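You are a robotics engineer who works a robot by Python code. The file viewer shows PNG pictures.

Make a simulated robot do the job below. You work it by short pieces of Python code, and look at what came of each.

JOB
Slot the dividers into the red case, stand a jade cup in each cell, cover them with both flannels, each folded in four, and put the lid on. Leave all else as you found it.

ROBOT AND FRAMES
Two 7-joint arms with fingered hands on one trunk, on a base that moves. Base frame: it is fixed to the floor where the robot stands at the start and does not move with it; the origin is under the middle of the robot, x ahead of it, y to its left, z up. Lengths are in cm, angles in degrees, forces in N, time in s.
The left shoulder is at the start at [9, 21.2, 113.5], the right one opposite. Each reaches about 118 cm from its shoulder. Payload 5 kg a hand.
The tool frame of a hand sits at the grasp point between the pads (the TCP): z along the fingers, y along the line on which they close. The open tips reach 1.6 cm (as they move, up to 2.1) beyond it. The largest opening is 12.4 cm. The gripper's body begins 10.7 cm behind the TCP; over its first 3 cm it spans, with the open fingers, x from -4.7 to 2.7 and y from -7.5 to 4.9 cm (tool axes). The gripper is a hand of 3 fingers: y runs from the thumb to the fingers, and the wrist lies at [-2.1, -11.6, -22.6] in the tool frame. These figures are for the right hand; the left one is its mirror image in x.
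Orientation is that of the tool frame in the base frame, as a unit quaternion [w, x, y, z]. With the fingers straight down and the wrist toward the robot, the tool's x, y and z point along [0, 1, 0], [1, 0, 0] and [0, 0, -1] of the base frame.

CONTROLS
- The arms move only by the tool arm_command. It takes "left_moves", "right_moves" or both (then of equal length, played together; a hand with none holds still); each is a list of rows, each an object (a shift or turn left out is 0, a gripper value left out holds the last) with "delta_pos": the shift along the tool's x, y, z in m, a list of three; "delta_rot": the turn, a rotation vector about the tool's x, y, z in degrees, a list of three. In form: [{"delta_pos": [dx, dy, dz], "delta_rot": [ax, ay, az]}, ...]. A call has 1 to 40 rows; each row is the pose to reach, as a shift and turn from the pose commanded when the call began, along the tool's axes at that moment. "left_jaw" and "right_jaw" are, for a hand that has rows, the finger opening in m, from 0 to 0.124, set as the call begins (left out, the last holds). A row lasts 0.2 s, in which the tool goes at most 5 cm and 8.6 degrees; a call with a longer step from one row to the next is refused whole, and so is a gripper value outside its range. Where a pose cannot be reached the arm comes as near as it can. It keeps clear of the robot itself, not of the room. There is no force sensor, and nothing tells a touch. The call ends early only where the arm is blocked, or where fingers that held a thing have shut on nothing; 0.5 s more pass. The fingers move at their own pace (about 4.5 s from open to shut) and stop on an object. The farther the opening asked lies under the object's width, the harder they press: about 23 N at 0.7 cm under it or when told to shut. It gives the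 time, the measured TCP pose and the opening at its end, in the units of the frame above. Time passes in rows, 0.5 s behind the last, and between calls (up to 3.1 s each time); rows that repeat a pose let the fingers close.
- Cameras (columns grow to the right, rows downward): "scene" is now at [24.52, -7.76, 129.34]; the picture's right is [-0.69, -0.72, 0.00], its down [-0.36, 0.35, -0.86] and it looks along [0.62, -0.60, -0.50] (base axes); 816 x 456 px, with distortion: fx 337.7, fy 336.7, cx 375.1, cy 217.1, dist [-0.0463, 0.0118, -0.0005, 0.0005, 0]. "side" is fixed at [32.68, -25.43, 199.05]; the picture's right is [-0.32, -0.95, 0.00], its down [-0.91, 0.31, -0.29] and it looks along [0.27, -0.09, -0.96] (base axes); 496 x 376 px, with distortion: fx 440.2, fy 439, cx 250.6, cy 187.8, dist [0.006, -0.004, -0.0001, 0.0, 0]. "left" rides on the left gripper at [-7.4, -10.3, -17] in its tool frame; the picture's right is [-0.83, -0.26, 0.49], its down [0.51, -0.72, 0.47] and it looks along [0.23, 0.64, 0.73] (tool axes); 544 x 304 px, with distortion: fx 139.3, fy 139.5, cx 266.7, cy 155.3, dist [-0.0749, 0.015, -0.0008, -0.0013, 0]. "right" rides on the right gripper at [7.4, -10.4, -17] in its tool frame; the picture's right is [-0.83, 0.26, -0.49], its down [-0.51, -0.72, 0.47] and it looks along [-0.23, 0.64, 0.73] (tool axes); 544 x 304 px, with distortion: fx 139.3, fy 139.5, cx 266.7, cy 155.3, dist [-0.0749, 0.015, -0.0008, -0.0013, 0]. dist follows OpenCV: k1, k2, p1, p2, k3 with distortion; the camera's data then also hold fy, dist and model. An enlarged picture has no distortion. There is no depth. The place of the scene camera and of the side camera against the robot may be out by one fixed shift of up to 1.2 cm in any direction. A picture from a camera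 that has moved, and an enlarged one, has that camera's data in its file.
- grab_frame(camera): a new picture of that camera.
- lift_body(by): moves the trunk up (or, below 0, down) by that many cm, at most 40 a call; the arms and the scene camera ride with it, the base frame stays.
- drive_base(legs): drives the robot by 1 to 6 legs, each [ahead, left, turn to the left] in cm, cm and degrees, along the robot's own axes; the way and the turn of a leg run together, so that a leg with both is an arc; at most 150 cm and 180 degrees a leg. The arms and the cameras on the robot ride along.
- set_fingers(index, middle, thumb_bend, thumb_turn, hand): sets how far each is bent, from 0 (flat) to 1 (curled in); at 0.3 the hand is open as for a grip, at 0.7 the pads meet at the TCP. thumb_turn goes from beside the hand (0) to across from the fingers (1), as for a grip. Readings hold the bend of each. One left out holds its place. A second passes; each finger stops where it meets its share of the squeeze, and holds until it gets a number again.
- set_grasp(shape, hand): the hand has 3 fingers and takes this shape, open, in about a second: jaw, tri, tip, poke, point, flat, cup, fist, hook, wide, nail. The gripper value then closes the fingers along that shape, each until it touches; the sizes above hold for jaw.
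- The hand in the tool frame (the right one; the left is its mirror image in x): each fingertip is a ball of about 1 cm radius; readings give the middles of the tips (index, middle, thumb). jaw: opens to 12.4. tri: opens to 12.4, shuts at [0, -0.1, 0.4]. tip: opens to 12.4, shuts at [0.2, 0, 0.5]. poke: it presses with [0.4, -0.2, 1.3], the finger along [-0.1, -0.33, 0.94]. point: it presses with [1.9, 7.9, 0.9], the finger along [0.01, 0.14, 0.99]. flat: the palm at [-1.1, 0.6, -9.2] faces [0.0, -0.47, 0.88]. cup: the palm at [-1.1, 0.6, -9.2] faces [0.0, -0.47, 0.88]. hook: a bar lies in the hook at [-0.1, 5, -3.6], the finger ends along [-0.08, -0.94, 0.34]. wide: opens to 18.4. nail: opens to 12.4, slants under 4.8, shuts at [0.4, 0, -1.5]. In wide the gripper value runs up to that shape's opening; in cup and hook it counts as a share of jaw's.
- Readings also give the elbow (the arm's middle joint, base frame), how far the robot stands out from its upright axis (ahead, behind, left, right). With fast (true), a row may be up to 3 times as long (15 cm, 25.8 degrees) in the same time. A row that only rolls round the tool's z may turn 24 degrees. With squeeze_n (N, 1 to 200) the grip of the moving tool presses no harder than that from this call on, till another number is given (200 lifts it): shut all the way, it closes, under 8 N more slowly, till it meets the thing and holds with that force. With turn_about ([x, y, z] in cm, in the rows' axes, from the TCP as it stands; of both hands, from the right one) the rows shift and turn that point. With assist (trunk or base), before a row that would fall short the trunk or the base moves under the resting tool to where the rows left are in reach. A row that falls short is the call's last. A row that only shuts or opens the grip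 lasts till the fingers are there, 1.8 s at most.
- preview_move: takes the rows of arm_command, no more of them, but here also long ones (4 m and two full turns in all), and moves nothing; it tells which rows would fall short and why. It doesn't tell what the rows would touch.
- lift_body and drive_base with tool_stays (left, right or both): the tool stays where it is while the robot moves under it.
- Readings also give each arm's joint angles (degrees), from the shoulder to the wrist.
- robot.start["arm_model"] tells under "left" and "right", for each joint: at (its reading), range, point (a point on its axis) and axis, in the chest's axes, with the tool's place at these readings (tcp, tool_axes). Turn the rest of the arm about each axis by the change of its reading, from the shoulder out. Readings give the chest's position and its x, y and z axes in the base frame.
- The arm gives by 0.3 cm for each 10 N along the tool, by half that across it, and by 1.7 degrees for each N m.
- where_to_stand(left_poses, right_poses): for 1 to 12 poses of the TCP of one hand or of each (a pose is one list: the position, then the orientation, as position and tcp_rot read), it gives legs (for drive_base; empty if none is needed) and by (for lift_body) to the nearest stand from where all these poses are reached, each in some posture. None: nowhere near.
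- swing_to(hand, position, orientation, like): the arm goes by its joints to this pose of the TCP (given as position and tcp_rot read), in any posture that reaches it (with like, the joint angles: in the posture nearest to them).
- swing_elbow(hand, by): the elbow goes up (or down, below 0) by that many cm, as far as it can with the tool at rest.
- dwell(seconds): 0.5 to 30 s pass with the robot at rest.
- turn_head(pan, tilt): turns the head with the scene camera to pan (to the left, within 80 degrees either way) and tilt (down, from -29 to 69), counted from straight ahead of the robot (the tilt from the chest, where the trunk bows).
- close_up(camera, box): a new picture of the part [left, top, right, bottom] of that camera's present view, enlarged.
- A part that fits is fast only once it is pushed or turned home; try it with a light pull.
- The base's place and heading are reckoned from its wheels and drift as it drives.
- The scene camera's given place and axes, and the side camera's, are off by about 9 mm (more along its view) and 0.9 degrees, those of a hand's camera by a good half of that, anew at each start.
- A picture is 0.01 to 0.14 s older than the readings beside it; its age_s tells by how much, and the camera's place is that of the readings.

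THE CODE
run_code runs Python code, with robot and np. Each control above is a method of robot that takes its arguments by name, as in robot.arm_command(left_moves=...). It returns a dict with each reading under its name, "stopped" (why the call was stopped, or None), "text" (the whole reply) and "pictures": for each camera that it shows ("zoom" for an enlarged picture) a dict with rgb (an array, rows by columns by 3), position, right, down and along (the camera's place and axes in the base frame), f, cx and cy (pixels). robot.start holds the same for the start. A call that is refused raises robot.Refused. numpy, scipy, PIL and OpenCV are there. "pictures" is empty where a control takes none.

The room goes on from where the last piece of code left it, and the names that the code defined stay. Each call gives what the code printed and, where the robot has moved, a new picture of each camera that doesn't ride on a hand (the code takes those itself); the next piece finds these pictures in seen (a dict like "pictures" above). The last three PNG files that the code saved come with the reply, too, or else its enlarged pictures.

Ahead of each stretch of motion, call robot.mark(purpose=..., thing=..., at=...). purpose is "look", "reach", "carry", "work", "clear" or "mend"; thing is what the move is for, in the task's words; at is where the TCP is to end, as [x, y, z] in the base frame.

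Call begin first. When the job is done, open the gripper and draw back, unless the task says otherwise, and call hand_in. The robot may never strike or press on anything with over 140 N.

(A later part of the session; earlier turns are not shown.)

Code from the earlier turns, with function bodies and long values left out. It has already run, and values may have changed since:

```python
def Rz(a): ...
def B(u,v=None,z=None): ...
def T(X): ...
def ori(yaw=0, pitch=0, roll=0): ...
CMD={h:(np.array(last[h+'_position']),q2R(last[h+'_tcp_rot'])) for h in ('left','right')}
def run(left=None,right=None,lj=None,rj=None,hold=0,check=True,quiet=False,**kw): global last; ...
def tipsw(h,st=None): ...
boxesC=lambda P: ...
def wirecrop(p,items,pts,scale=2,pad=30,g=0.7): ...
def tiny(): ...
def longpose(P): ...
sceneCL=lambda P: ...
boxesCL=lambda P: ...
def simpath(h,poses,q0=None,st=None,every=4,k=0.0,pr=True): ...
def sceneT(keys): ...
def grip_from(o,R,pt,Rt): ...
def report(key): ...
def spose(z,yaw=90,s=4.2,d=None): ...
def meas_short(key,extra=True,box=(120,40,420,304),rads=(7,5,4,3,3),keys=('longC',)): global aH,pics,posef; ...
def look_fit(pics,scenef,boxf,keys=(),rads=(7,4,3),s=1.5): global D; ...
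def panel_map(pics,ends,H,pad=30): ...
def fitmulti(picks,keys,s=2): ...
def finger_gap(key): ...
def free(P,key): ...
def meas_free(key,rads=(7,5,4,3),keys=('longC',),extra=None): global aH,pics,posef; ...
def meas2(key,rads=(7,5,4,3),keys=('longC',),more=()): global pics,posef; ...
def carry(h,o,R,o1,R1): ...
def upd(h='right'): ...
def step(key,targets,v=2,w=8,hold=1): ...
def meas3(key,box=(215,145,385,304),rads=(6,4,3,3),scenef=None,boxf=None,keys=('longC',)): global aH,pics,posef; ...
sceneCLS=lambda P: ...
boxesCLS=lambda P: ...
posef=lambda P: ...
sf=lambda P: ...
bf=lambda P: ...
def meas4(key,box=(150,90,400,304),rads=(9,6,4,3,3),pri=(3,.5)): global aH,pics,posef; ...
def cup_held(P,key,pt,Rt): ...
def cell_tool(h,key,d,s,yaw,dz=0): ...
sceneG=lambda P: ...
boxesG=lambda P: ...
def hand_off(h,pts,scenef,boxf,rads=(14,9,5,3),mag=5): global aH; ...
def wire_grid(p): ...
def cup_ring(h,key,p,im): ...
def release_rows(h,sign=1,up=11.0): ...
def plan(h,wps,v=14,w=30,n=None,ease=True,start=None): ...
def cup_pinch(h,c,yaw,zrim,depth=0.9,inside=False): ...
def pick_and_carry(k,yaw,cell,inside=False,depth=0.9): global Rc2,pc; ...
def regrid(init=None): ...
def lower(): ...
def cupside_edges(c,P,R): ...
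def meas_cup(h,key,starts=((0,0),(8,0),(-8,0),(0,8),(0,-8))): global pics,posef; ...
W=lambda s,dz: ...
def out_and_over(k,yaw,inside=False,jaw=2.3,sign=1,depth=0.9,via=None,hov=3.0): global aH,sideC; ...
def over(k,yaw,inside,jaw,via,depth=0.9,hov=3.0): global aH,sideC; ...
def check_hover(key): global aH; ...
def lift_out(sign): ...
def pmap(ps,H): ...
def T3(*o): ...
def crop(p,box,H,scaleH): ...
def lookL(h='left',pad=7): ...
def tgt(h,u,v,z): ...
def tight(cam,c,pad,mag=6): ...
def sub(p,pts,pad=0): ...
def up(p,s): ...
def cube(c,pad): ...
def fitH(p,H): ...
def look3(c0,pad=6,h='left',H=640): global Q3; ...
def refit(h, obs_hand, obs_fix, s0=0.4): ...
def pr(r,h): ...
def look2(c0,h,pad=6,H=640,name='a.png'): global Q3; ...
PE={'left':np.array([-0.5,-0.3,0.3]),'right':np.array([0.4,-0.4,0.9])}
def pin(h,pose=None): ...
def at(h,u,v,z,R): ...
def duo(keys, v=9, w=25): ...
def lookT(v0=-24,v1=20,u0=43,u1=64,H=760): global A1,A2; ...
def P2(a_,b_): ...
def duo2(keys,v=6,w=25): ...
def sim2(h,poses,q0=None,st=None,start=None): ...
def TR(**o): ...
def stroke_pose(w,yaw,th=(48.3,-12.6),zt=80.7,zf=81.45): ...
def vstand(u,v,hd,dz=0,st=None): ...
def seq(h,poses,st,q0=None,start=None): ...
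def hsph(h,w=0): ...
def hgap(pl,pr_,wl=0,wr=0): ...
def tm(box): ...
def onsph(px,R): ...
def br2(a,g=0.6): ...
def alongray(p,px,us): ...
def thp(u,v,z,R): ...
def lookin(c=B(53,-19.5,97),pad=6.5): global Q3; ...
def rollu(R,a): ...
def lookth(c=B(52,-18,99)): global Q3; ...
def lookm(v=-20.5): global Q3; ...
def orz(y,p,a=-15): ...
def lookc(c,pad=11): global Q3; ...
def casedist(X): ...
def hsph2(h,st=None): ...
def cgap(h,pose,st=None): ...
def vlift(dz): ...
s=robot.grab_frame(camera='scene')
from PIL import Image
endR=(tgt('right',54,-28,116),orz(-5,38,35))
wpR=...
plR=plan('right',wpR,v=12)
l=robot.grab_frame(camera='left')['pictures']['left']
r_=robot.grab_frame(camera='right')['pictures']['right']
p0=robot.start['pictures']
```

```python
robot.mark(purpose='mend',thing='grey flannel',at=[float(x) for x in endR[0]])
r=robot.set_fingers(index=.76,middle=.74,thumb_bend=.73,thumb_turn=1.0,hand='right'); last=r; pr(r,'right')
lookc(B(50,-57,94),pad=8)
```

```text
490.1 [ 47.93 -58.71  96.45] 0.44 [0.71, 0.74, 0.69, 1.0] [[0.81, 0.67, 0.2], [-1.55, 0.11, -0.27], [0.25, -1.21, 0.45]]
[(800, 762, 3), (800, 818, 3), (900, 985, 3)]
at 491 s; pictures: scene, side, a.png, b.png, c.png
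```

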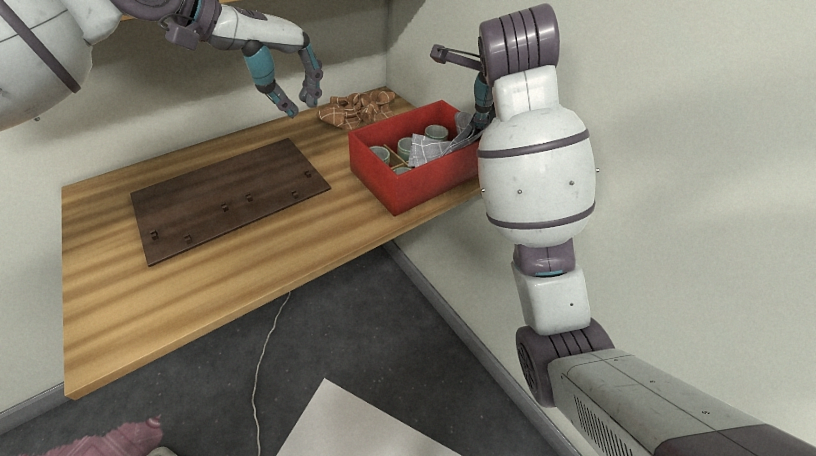

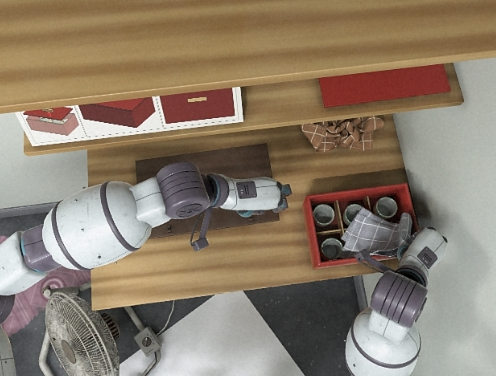

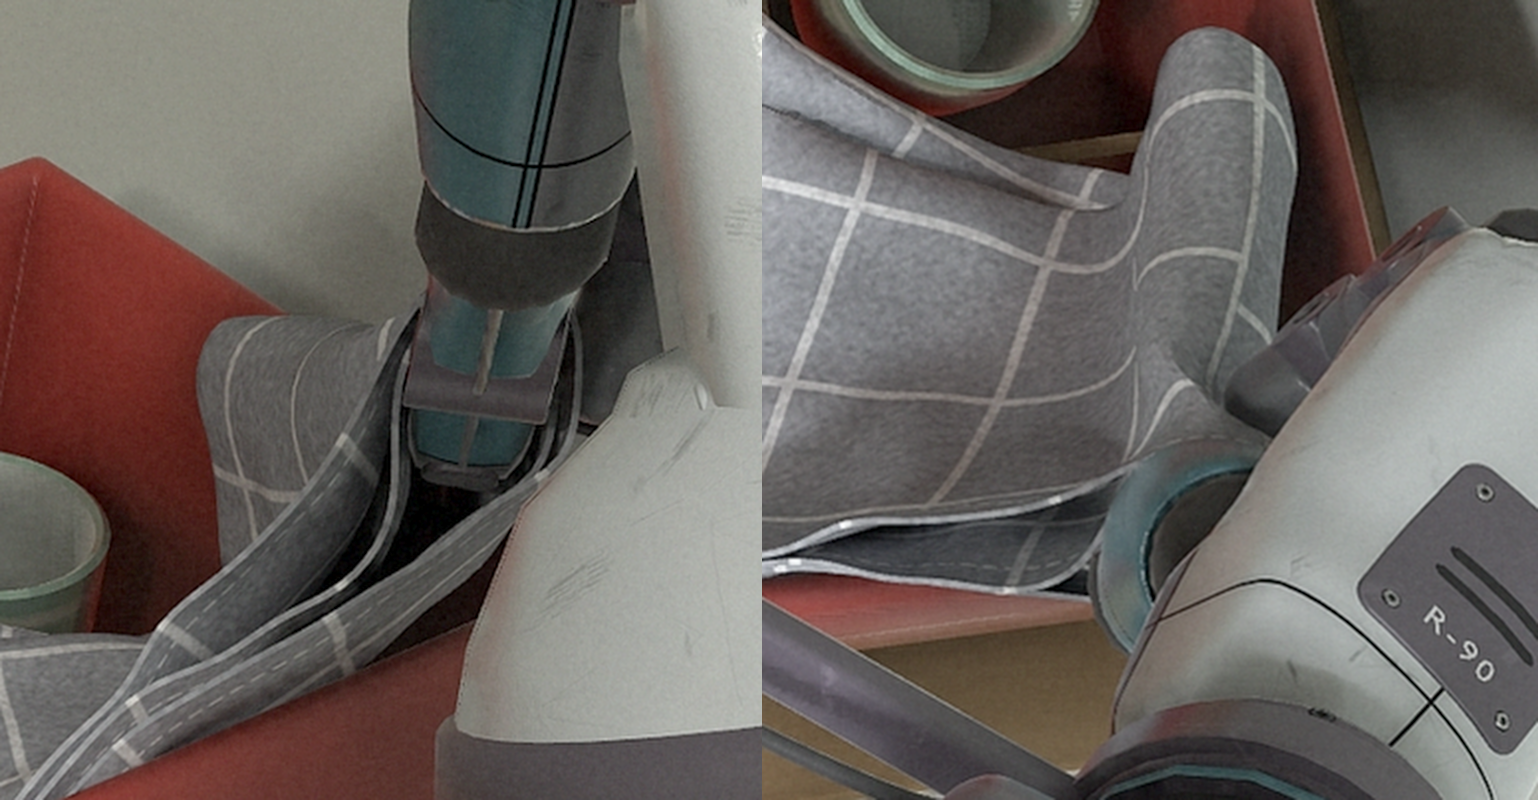

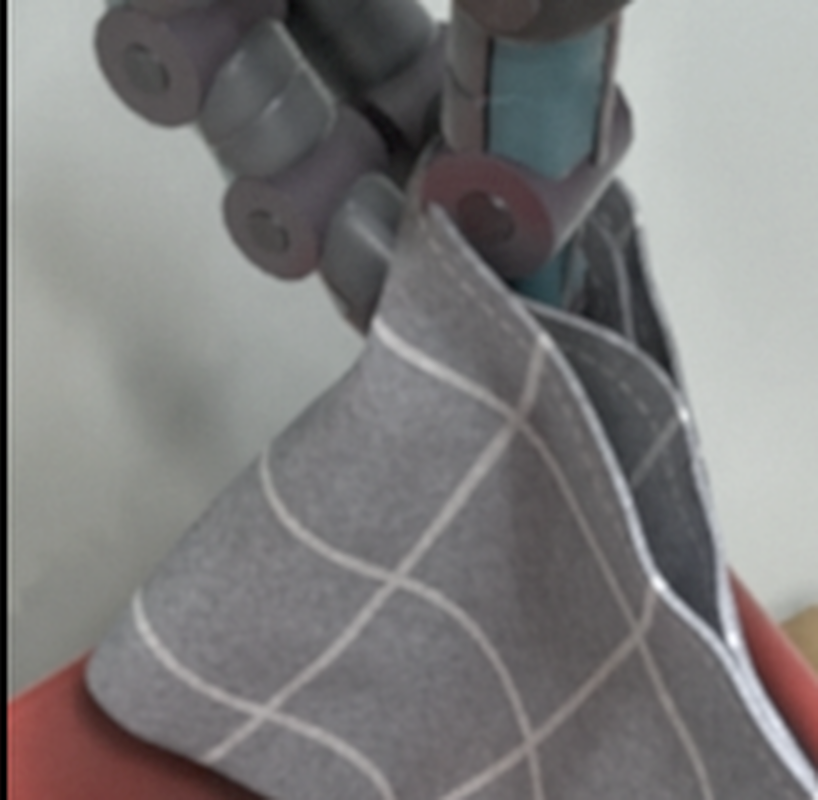

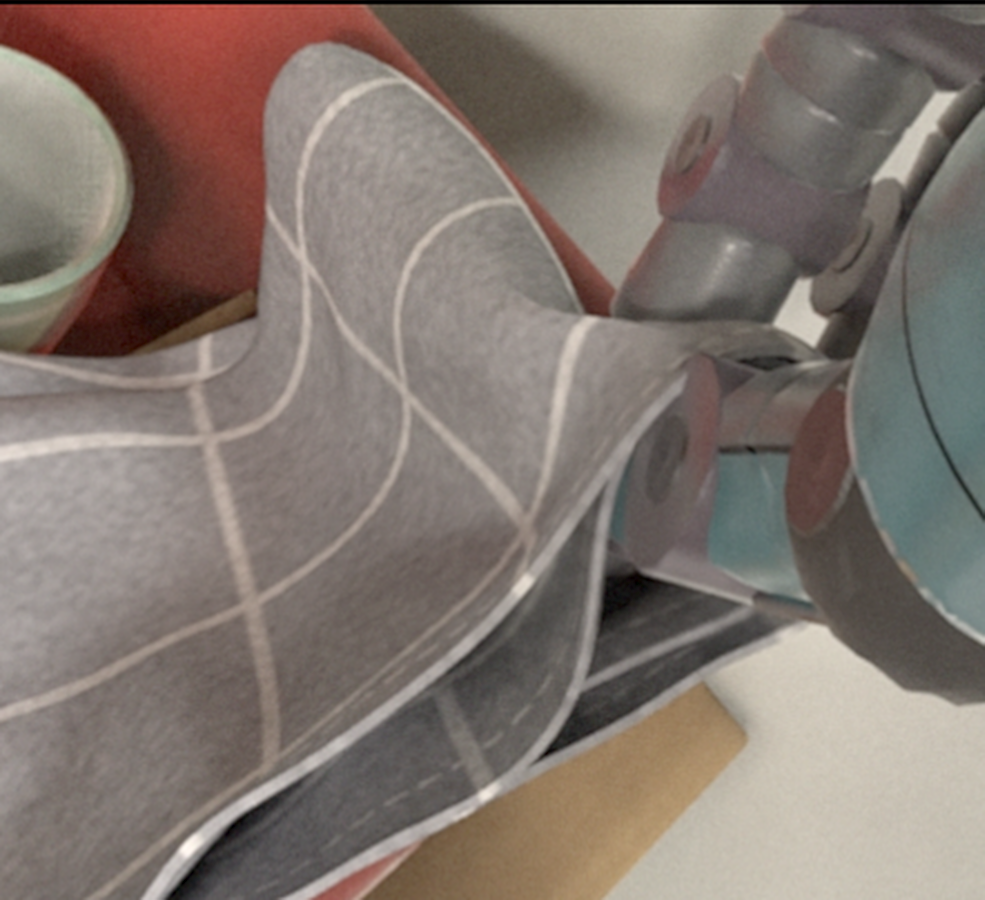

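```python
RLa=orz(-75,72,-90)
wpL=[(tgt('left',58,-16,103),orz(-82,35,-30)),(tgt('left',53,-12,101.5),RLa)]
plR=plan('right',wpR,v=11)
plL=plan('left',wpL,v=12,n=len(plR))
print(len(plR),len(plL),min(hgap(a,b,2,0)[0] for a,b in zip(plL,plR)))
r=run(left=plL,right=plR,hold=2)
lookc(B(53,-27,104),pad=14)
```

```text
22 22 14.2
t 499.5 None
left T [ 53.35 -12.   101.36] err [ 0.02 -0.05 -0.1 ] 0.2 open 2.0 q [ 56  43 -37 137   7 -61 124] elb [27. 45. 87.]
  tips [[-0.75, 1.99, 0.52], [1.64, 2.05, 0.46], [-0.17, -1.4, 0.36]] [0.63, 0.63, 0.69, 1.0]
right T [ 54.5  -28.33 116.08] err [ 0.06  0.09 -0.22] 0.5 open 0.43 q [  77   13  -24  131   -7 -108   50] elb [ 21. -39.  89.]
  tips [[0.79, 0.59, 0.01], [-1.46, 0.05, -0.22], [0.06, -1.27, 0.38]] [0.72, 0.74, 0.69, 1.0]
[(800, 693, 3), (800, 686, 3), (900, 1148, 3)]
at 501 s; pictures: scene, side, a.png, b.png, c.png
```

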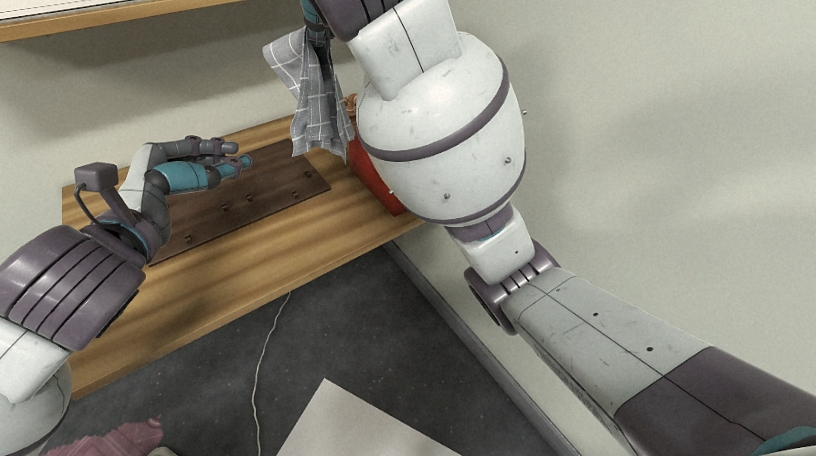

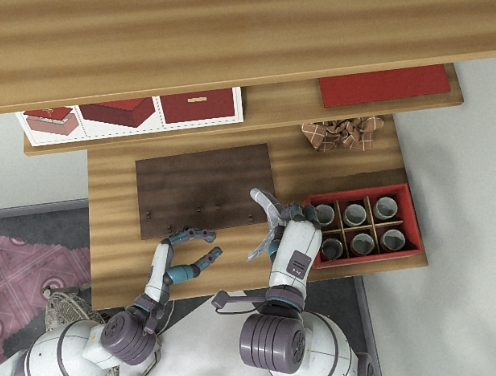

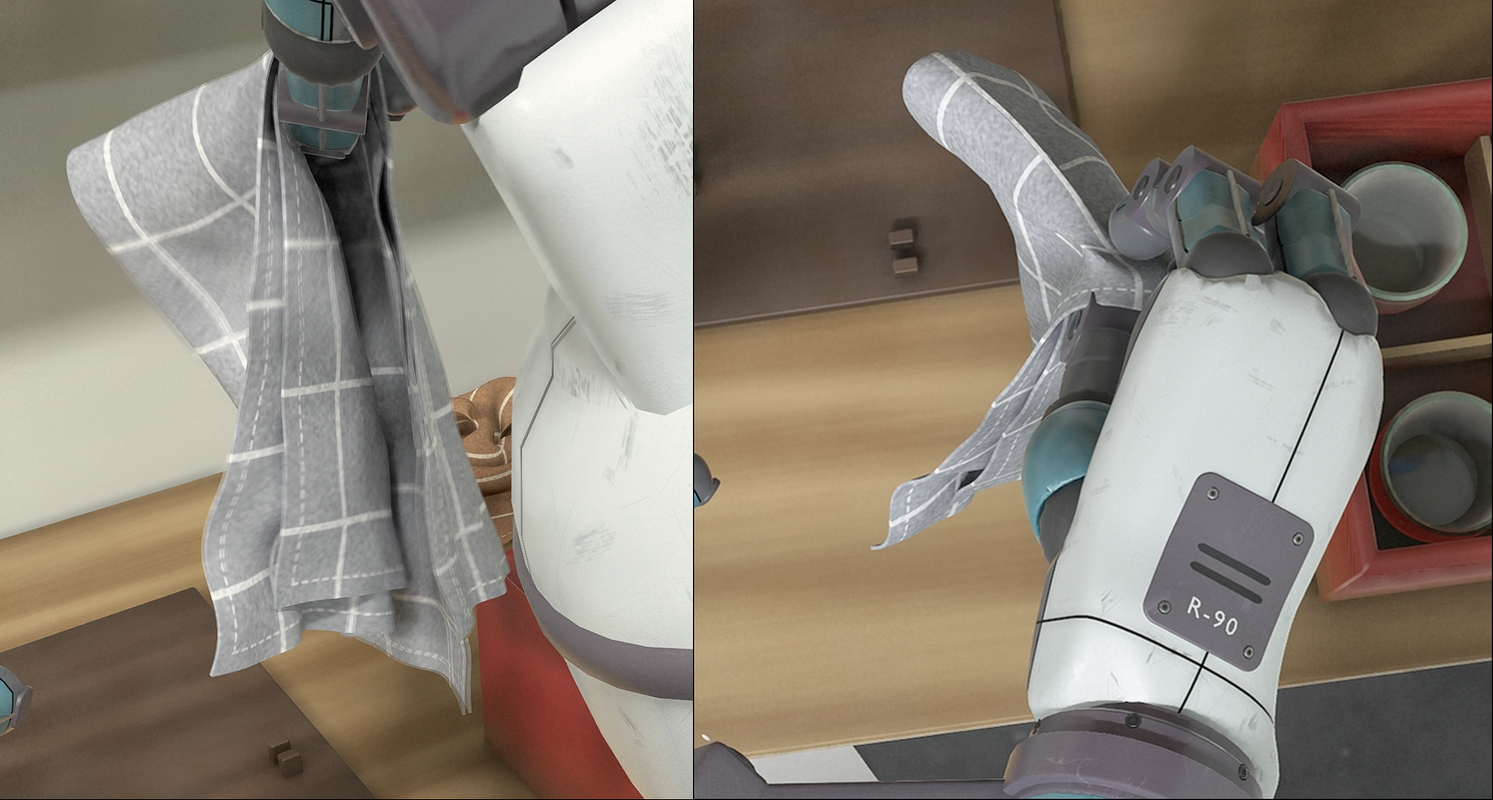

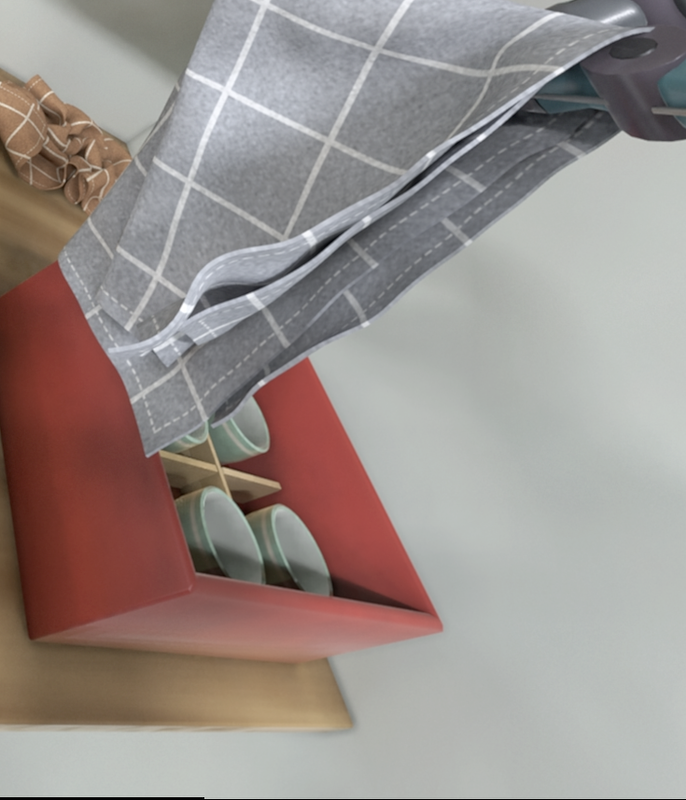

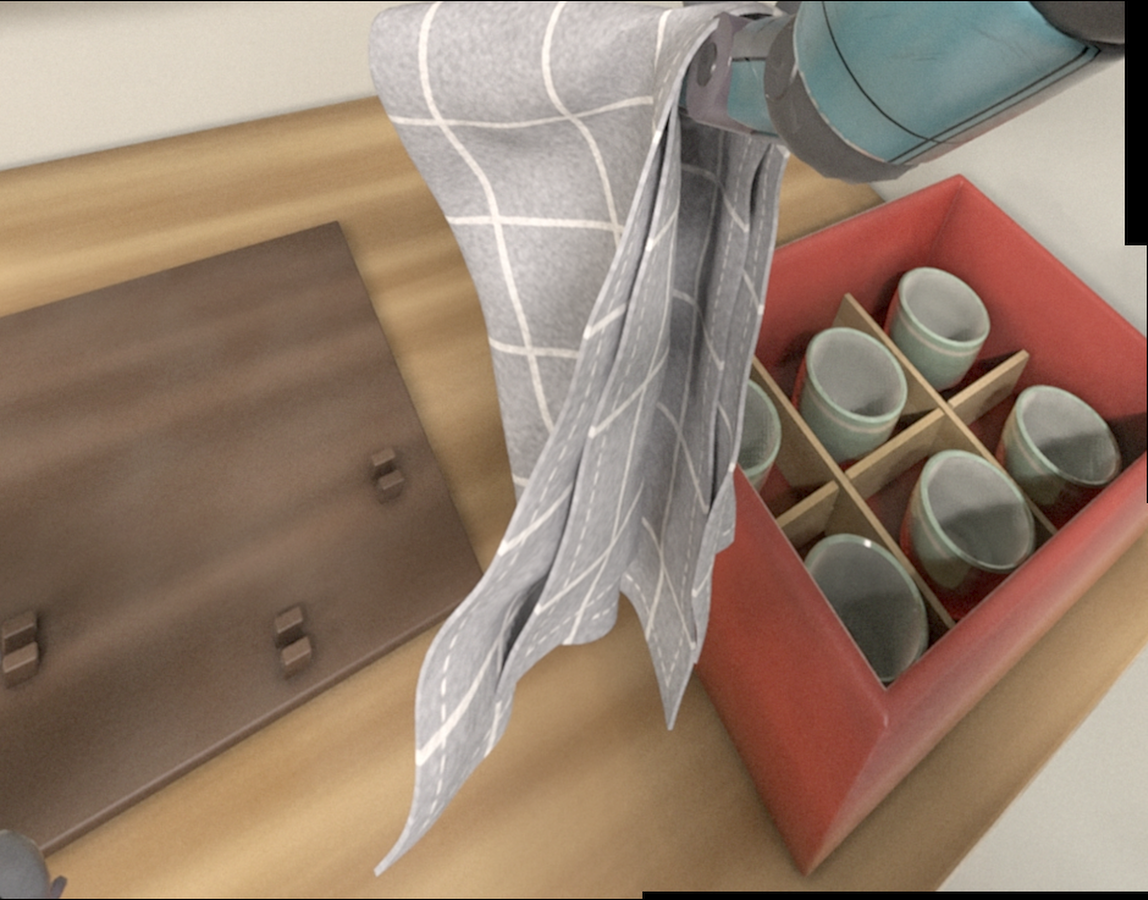

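```python
print('A',TR(s=(212,676),l=(110,349),r=(378,875)), TR(s=(212,676),r=(378,875)), TR(l=(110,349),r=(378,875)),TR(s=(212,676),l=(110,349)))
print('edge line1',TR(s=(214,597),l=(190,305),r=(420,762)))
print('edge line2',TR(s=(228,462),l=(310,240),r=(502,550)))
print('short edge 1st line',TR(s=(283,651),r=(489,756)))
print("A'",TR(s=(277,608),l=(155,353)),TR(s=(277,608),r=(503,672)))
print("B'",TR(s=(470,713),l=(148,457),r=(670,728)))
print("B",TR(s=(506,592),l=(215,425)))
print(T(tipsw('left')),T(tipsw('right')))
```

```text
A (array([ 48.5, -18.8, 102.1]), [0.09, 0.07, 0.06]) (array([ 48.4, -18.8, 102.3]), [0.02, 0.02]) (array([ 48.5, -18.9, 102. ]), [0.03, 0.03]) (array([ 48.5, -18.8, 102.1]), [0.07, 0.07])
edge line1 (array([ 48.9, -19.5, 104.6]), [0.05, 0.05, 0.06])
edge line2 (array([ 49.8, -21. , 107.9]), [0.14, 0.16, 0.05])
short edge 1st line (array([ 49.1, -21.4, 101.7]), [0.03, 0.03])
A' (array([ 49.4, -21.4, 102.4]), [0.61, 0.61]) (array([ 50. , -21.8, 102.7]), [0.13, 0.13])
B' (array([ 48.8, -27.5,  96.7]), [0.18, 0.11, 0.15])
B (array([ 50. , -29.9,  99.3]), [0.84, 0.84])
[[ 55.13 -12.24 101.95]
 [ 54.98 -11.45  99.7 ]
 [ 51.77 -12.8  101.45]] [[ 54.83 -27.66 116.34]
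 [ 53.19 -29.06 115.47]
 [ 53.56 -27.09 114.87]]
at 501 s; pictures: none, as the robot has not moved
```

```python
PE['left']=np.array([-0.4,0.0,0.3])
RLb=orz(-78,72,-90)
pA=at('left',48.95,-20.15,103.2,RLb)
pre=(pA[0]-4.2*RLb[:,2],RLb)
wpL=[(pre[0],RLb,9),(pA[0],RLb,5)]
plL=plan('left',wpL)
o=simpath('left',plL,every=2); print([hgap(p,CMD['right'],3,0)[0] for p in plL])
for p in plL: print(pin('left',p).round(1))
```

```text
1 [ 52. -13. 102.] [ 57  42 -37 139   7 -63 124] m 5 e 0.0 elb [28. 45. 87.] wr [ 35.   6. 107.]
   3 [ 49. -15. 104.] [ 59  39 -39 141   7 -67 123] m 3 e 0.0 elb [29. 42. 86.] wr [ 33.   4. 109.]
   5 [ 48. -16. 104.] [ 60  37 -41 141   7 -68 123] m 3 e 0.0 elb [29. 40. 86.] wr [ 32.   3. 109.]
   7 [ 49. -18. 104.] [ 61  35 -42 139   5 -69 122] m 5 e 0.0 elb [30. 38. 85.] wr [ 33.   1. 109.]
   9 [ 49. -20. 103.] [ 61  33 -43 138   4 -68 122] m 6 e 0.0 elb [30. 37. 85.] wr [ 33.  -0. 108.]
   10 [ 49. -20. 103.] [ 61  33 -43 137   3 -68 122] m 7 e 0.0 elb [30. 37. 85.] wr [ 33.  -0. 108.]
[np.float64(14.0), np.float64(13.4), np.float64(12.6), np.float64(12.0), np.float64(11.4), np.float64(10.9), np.float64(10.3), np.float64(9.8), np.float64(9.4), np.float64(9.4), np.float64(9.4)]
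[ 52.7 -12.6 102. ]
[ 51.7 -13.2 102.6]
[ 50.1 -14.1 103.5]
[ 48.8 -15.  104.2]
[ 48.2 -16.  104.5]
[ 48.1 -16.9 104.5]
[ 48.2 -17.8 104.4]
[ 48.3 -18.7 104.1]
[ 48.6 -19.5 103.7]
[ 48.8 -20.  103.3]
[ 48.9 -20.1 103.2]
at 501 s; pictures: none, as the robot has not moved
```

```python
robot.mark(purpose='mend',thing='grey flannel',at=[float(x) for x in pA[0]])
r=run(left=plL,lj=3.6)
lookc(B(49,-20.5,103.5),pad=6)
```

```text
t 503.6 None
left T [ 49.18 -19.78 102.73] err [-0.02 -0.08 -0.14] 0.3 open 3.48 q [ 61  32 -43 137   3 -68 121] elb [30. 37. 84.]
  tips [[-0.82, 2.84, 0.51], [1.57, 2.83, 0.5], [0.0, -2.94, 0.32]] [0.58, 0.58, 0.58, 1.0]
[(800, 770, 3), (800, 751, 3), (900, 1258, 3)]
at 504 s; pictures: scene, side, a.png, b.png, c.png
```

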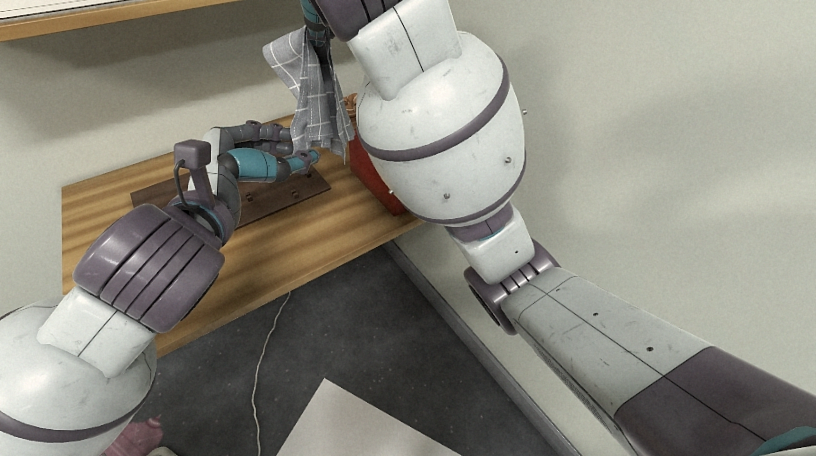

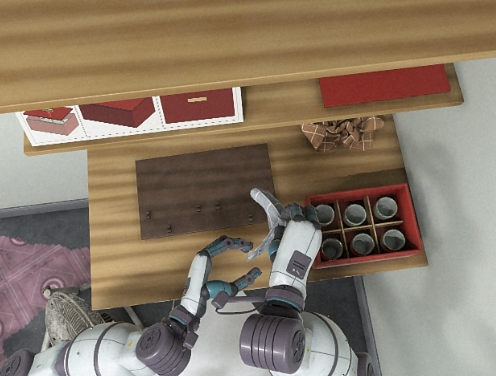

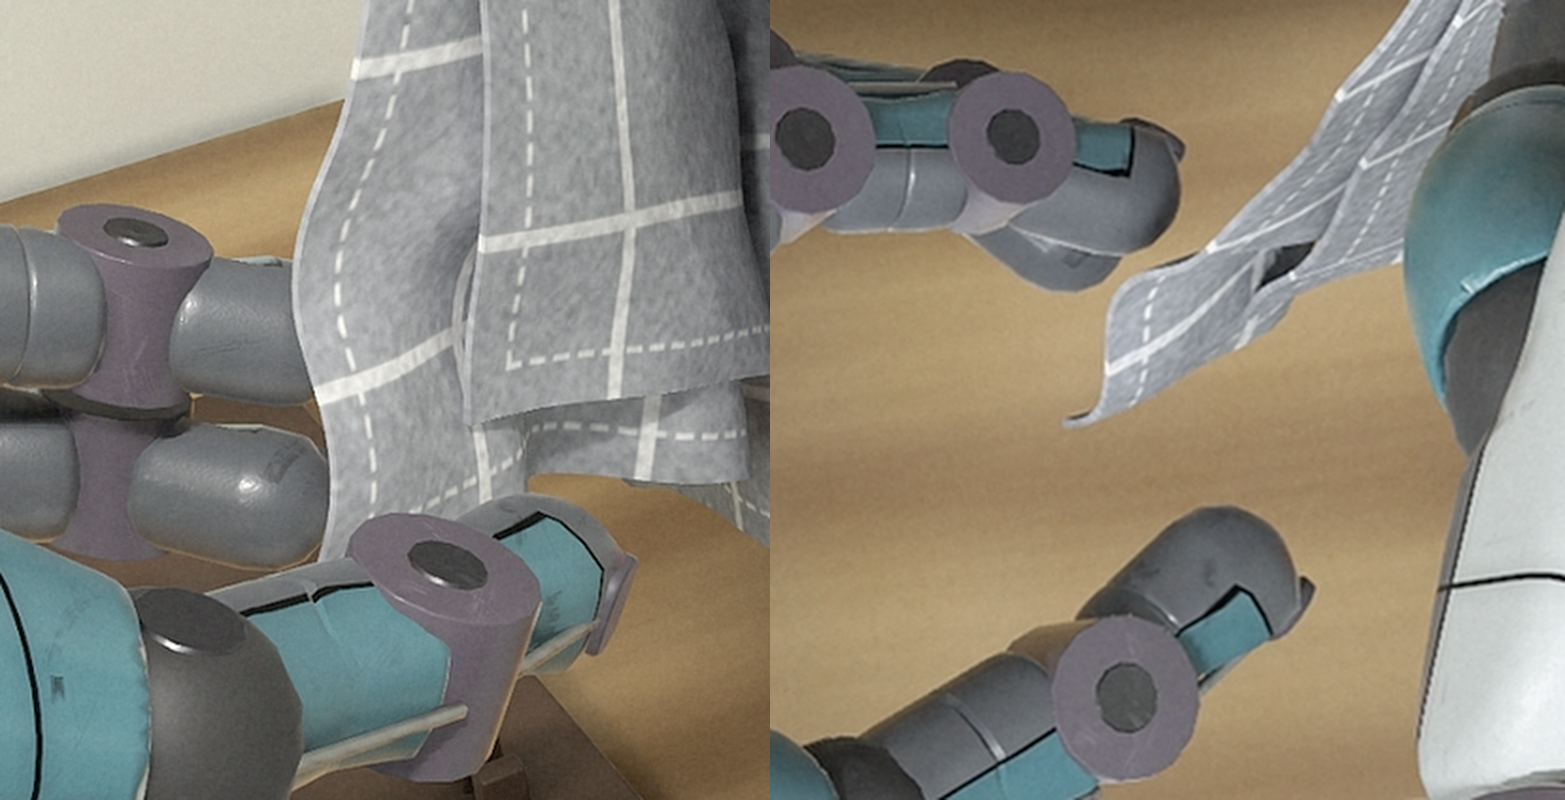

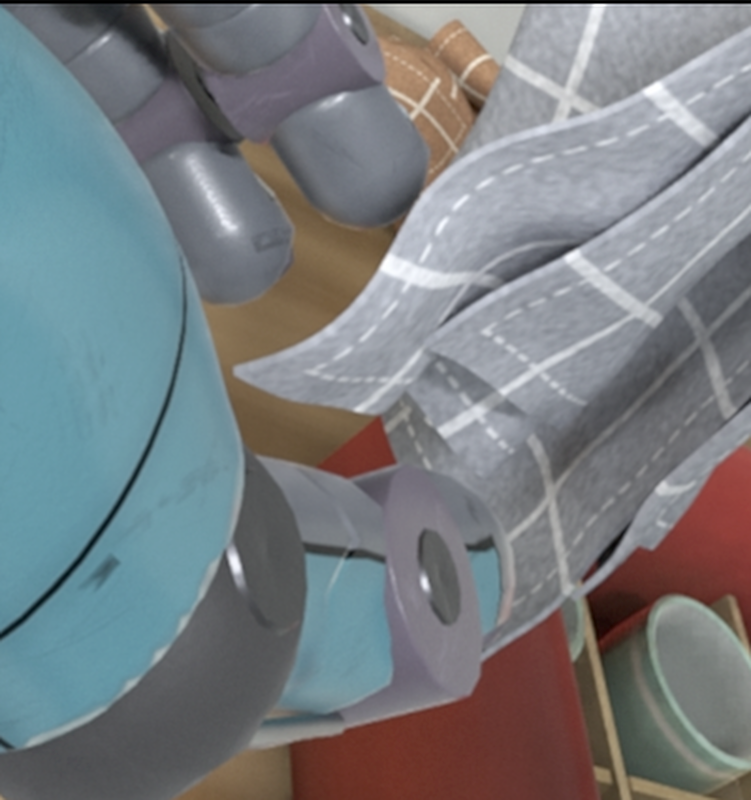

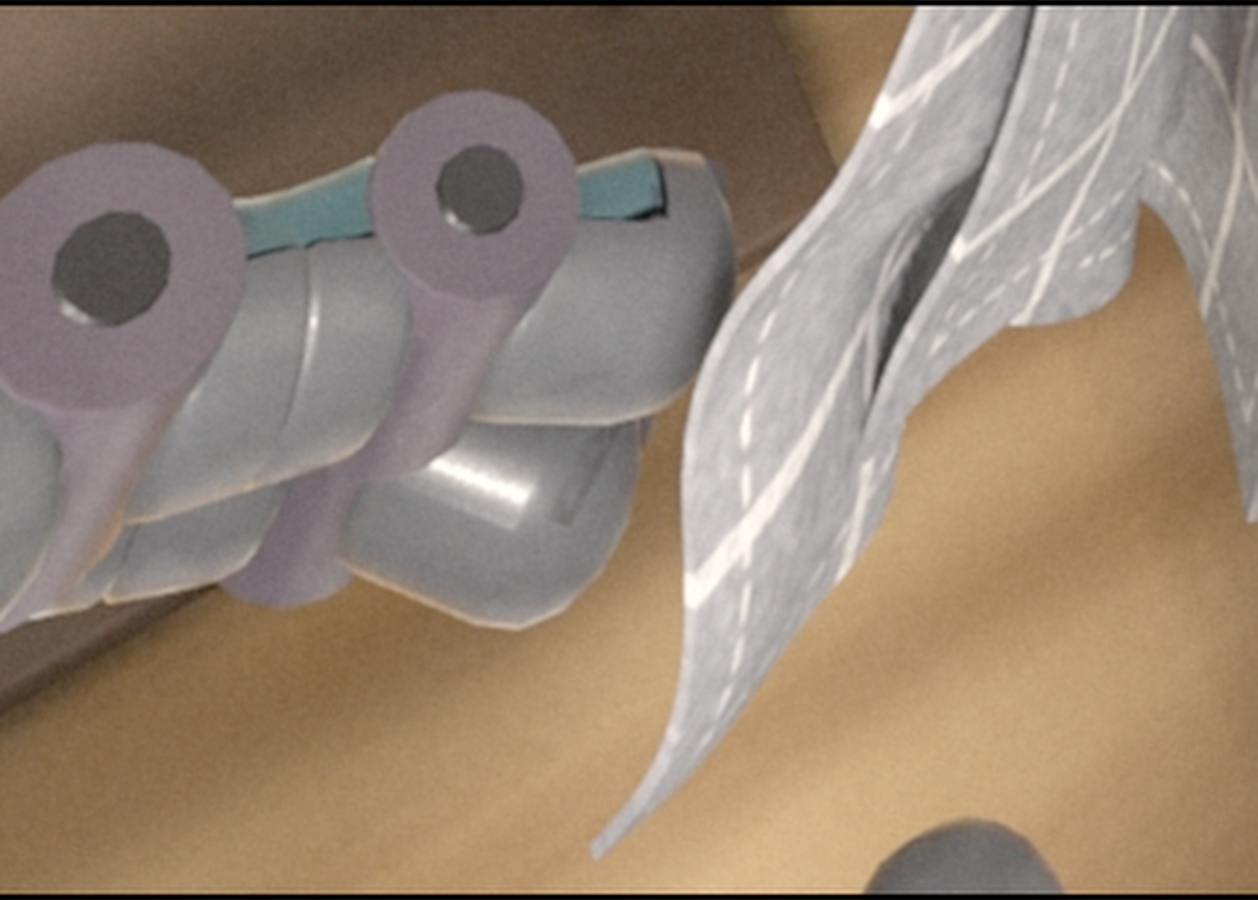

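```python
r=robot.set_fingers(index=.76,middle=.72,thumb_bend=.73,hand='left'); last=r; pr(r,'left')
lookc(B(49,-20.5,103.5),pad=6)
```

```text
504.8 [ 49.18 -19.76 102.74] 0.35 [0.72, 0.72, 0.69, 1.0] [[-0.73, 0.58, 0.01], [1.45, 0.47, 0.11], [-0.18, -1.09, 0.36]]
[(800, 770, 3), (800, 751, 3), (900, 1261, 3)]
at 505 s; pictures: scene, side, a.png, b.png, c.png
```

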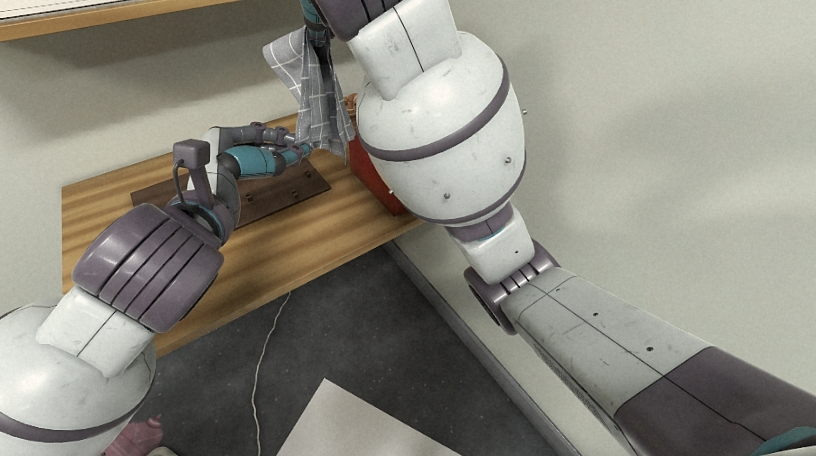

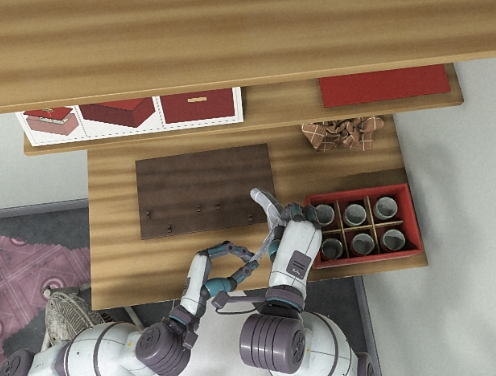

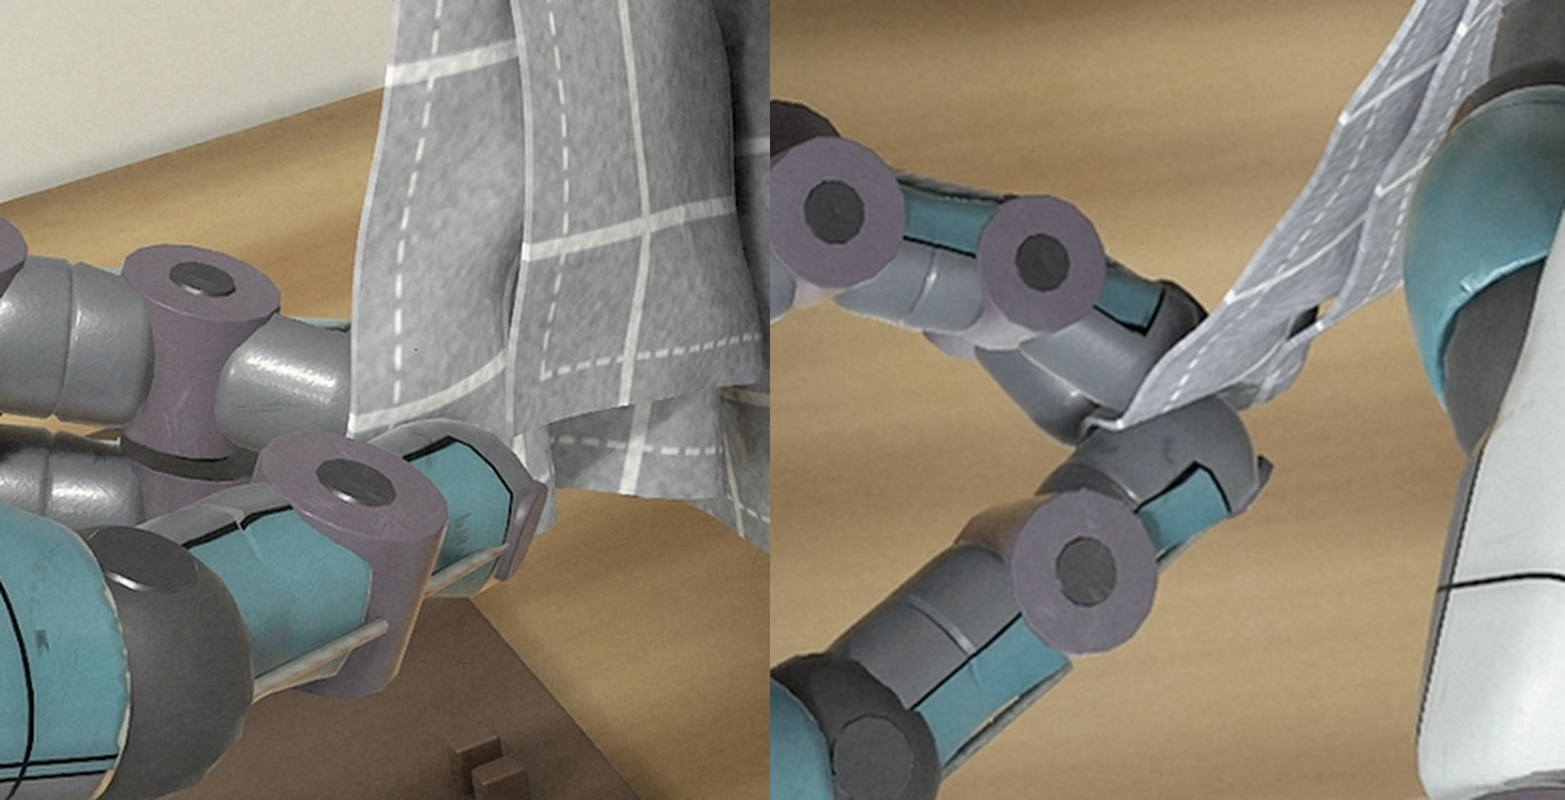

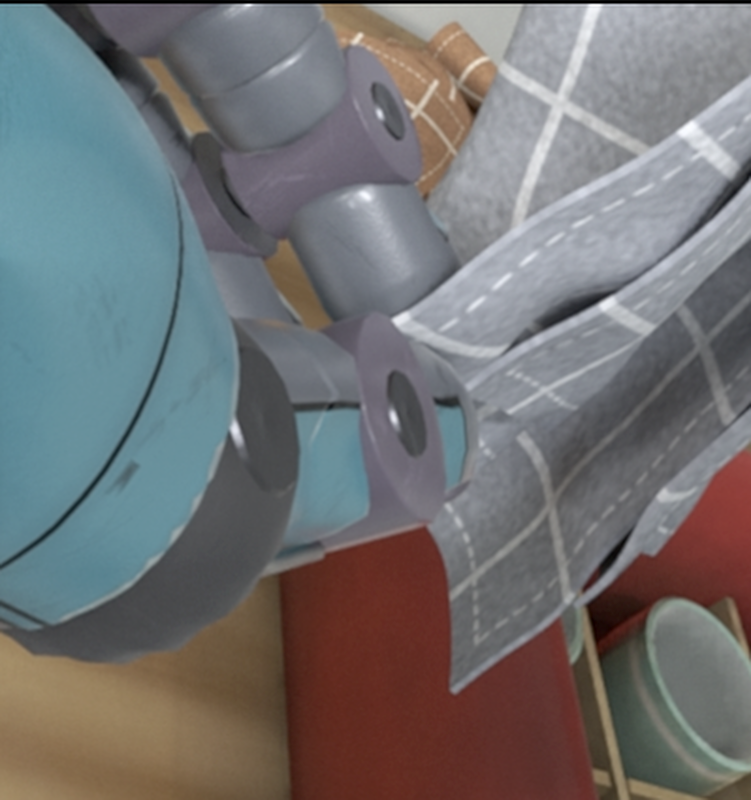

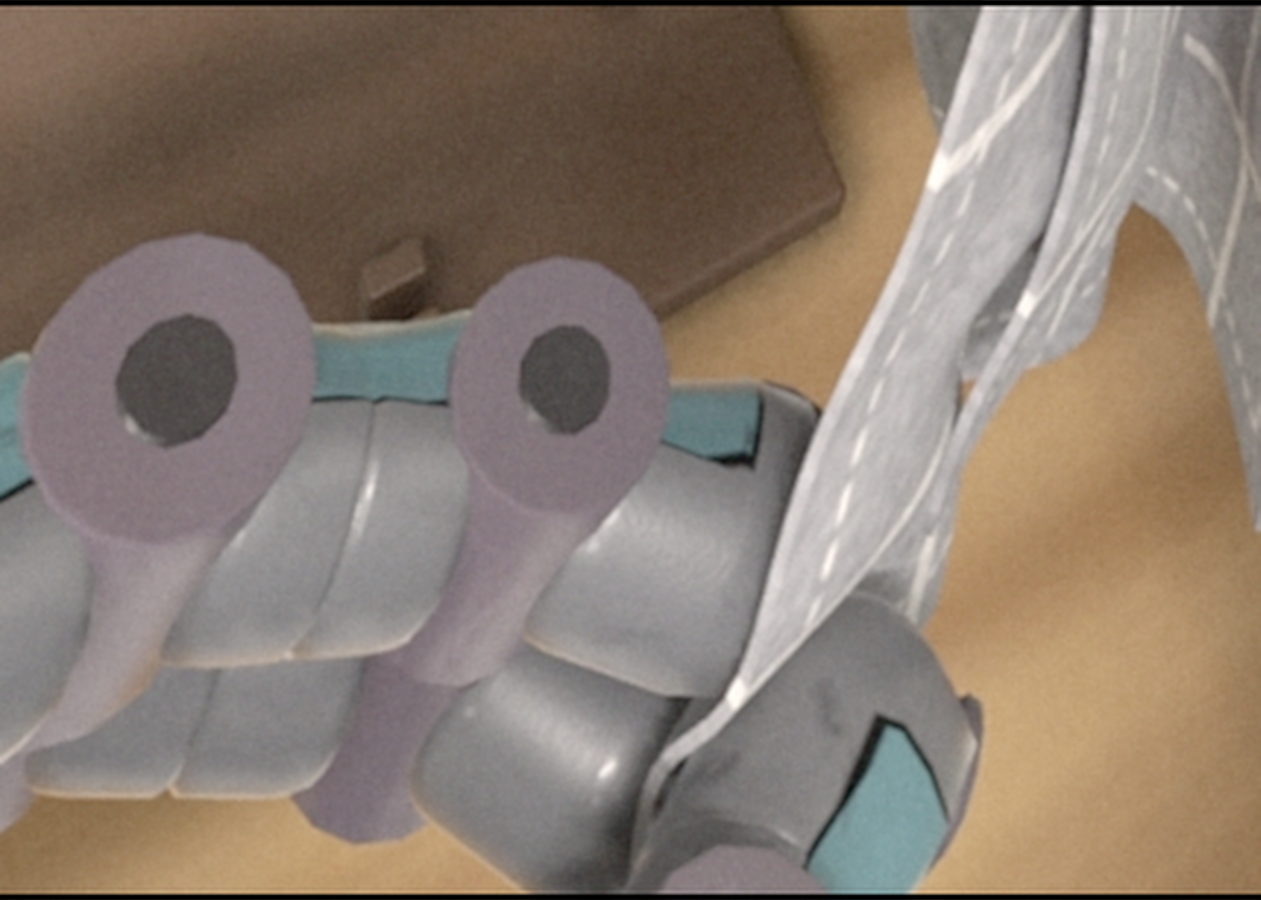

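```python
PE['left']=np.array([-0.45,-0.25,0.2]); PE['right']=np.array([0.0,-0.4,0.2])
def Lroll(a,p=0,y=0): return Rz(y)@rollu(ori(0,p),a)
for a in (-72,72): print(a,T(Lroll(a)[:,2]).round(2))
print(T(CMD['left'][1][:,2]).round(2),pin('left'),pin('right'))
RL1=Lroll(-55,20,5);RL2=Lroll(-35,38,0);RL3=Lroll(-25,50,-5)
RR1=orz(0,45,35);RR2=orz(5,52,35)
wpL=[at('left',51,-15.5,110,RL1),at('left',52.5,-11,118,RL2),at('left',53,-9,123,RL3)]
wpR=[at('right',55,-27,116.5,RR1),at('right',55,-24,118,RR2)]
plL=plan('left',wpL,v=10); plR=plan('right',wpR,v=10,n=len(plL))
o=simpath('left',plL,every=3);o=simpath('right',plR,every=3)
print([hgap(a,b,0,0)[0] for a,b in zip(plL,plR)]);print([round(np.linalg.norm(pin('left',a)-pin('right',b)),1) for a,b in zip(plL,plR)])
```

```text
-72 [-0.   -0.95 -0.31]
72 [ 0.    0.95 -0.31]
[ 0.2  -0.93 -0.31] [ 48.69 -20.12 103.28] [ 53.89 -27.76 115.64]
   2 [ 50. -18. 105.] [ 67  33 -43 139   4 -79 118] m 5 e 0.0 elb [33. 36. 87.] wr [ 33.  -1. 112.]
   5 [ 52. -15. 110.] [ 77  31 -45 141   5 -96 111] m 3 e 0.0 elb [38. 33. 92.] wr [ 32.  -1. 118.]
   8 [ 52. -12. 115.] [  87   32  -48  141    4 -107  101] m 3 e 0.0 elb [42. 32. 97.] wr [ 30.  -2. 123.]
   11 [ 53. -10. 120.] [  96   33  -52  141    1 -113   92] m 2 e 0.0 elb [ 45.  33. 104.] wr [ 30.  -2. 126.]
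   14 [ 53.  -8. 123.] [ 100   35  -55  142   -1 -112   87] m 2 e 0.0 elb [ 45.  34. 107.] wr [ 29.  -2. 127.]
   2 [ 55. -28. 116.] [  76   14  -24  131   -7 -106   51] m 9 e 0.0 elb [ 20. -39.  88.] wr [ 33. -22. 127.]
   5 [ 55. -28. 117.] [  74   14  -23  132   -6 -100   52] m 12 e 0.0 elb [ 19. -40.  87.] wr [ 32. -23. 126.]
   8 [ 56. -27. 118.] [ 73  14 -23 133  -5 -94  52] m 11 e 0.0 elb [ 18. -40.  86.] wr [ 32. -23. 125.]
   11 [ 56. -25. 118.] [ 72  14 -23 134  -6 -90  53] m 10 e 0.0 elb [ 18. -39.  86.] wr [ 31. -22. 124.]
   14 [ 56. -25. 119.] [ 71  14 -24 135  -6 -89  53] m 9 e 0.0 elb [ 18. -39.  85.] wr [ 31. -22. 124.]
[np.float64(9.1), np.float64(8.2), np.float64(6.9), np.float64(5.6), np.float64(4.2), np.float64(3.0), np.float64(2.3), np.float64(1.7), np.float64(1.2), np.float64(0.8), np.float64(0.6), np.float64(0.8), np.float64(1.0), np.float64(1.1), np.float64(1.2)]
[np.float64(15.3), np.float64(14.9), np.float64(14.5), np.float64(14.2), np.float64(14.0), np.float64(13.9), np.float64(13.9), np.float64(14.1), np.float64(14.2), np.float64(14.3), np.float64(14.5), np.float64(14.9), np.float64(15.4), np.float64(15.8), np.float64(15.9)]
at 505 s; pictures: none, as the robot has not moved
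```

```python
wpL=[at('left',51,-15,110.5,Lroll(-55,20,5))]
plL=plan('left',wpL,v=8)
print(len(plL),[hgap(a,CMD['right'],0,3)[0] for a in plL])
robot.mark(purpose='mend',thing='grey flannel',at=[float(x) for x in wpL[0][0]])
r=run(left=plL,right=[],rj=5.0,hold=1)
lookc(B(52,-22,103),pad=16)
```

```text
9 [np.float64(9.2), np.float64(8.5), np.float64(7.5), np.float64(6.5), np.float64(5.6), np.float64(4.8), np.float64(4.1), np.float64(3.7), np.float64(3.6)]
t 507.2 None
left T [ 51.38 -14.58 110.13] err [-0.07 -0.13 -0.12] 0.4 open 0.35 q [ 77  32 -45 141   6 -96 111] elb [38. 34. 92.]
  tips [[-0.87, 0.5, 0.03], [1.45, 0.47, 0.11], [-0.14, -1.29, 0.4]] [0.73, 0.72, 0.69, 1.0]
right T [ 54.47 -28.41 116.15] err [ 0.02  0.01 -0.15] 0.3 open 4.84 q [  77   13  -24  131   -8 -107   50] elb [ 21. -39.  89.]
  tips [[0.82, 3.42, 0.46], [-1.62, 3.43, 0.55], [0.01, -3.56, 0.37]] [0.54, 0.54, 0.55, 1.0]
[(800, 734, 3), (800, 747, 3), (900, 2048, 3)]
at 511 s; pictures: scene, side, a.png, b.png
```

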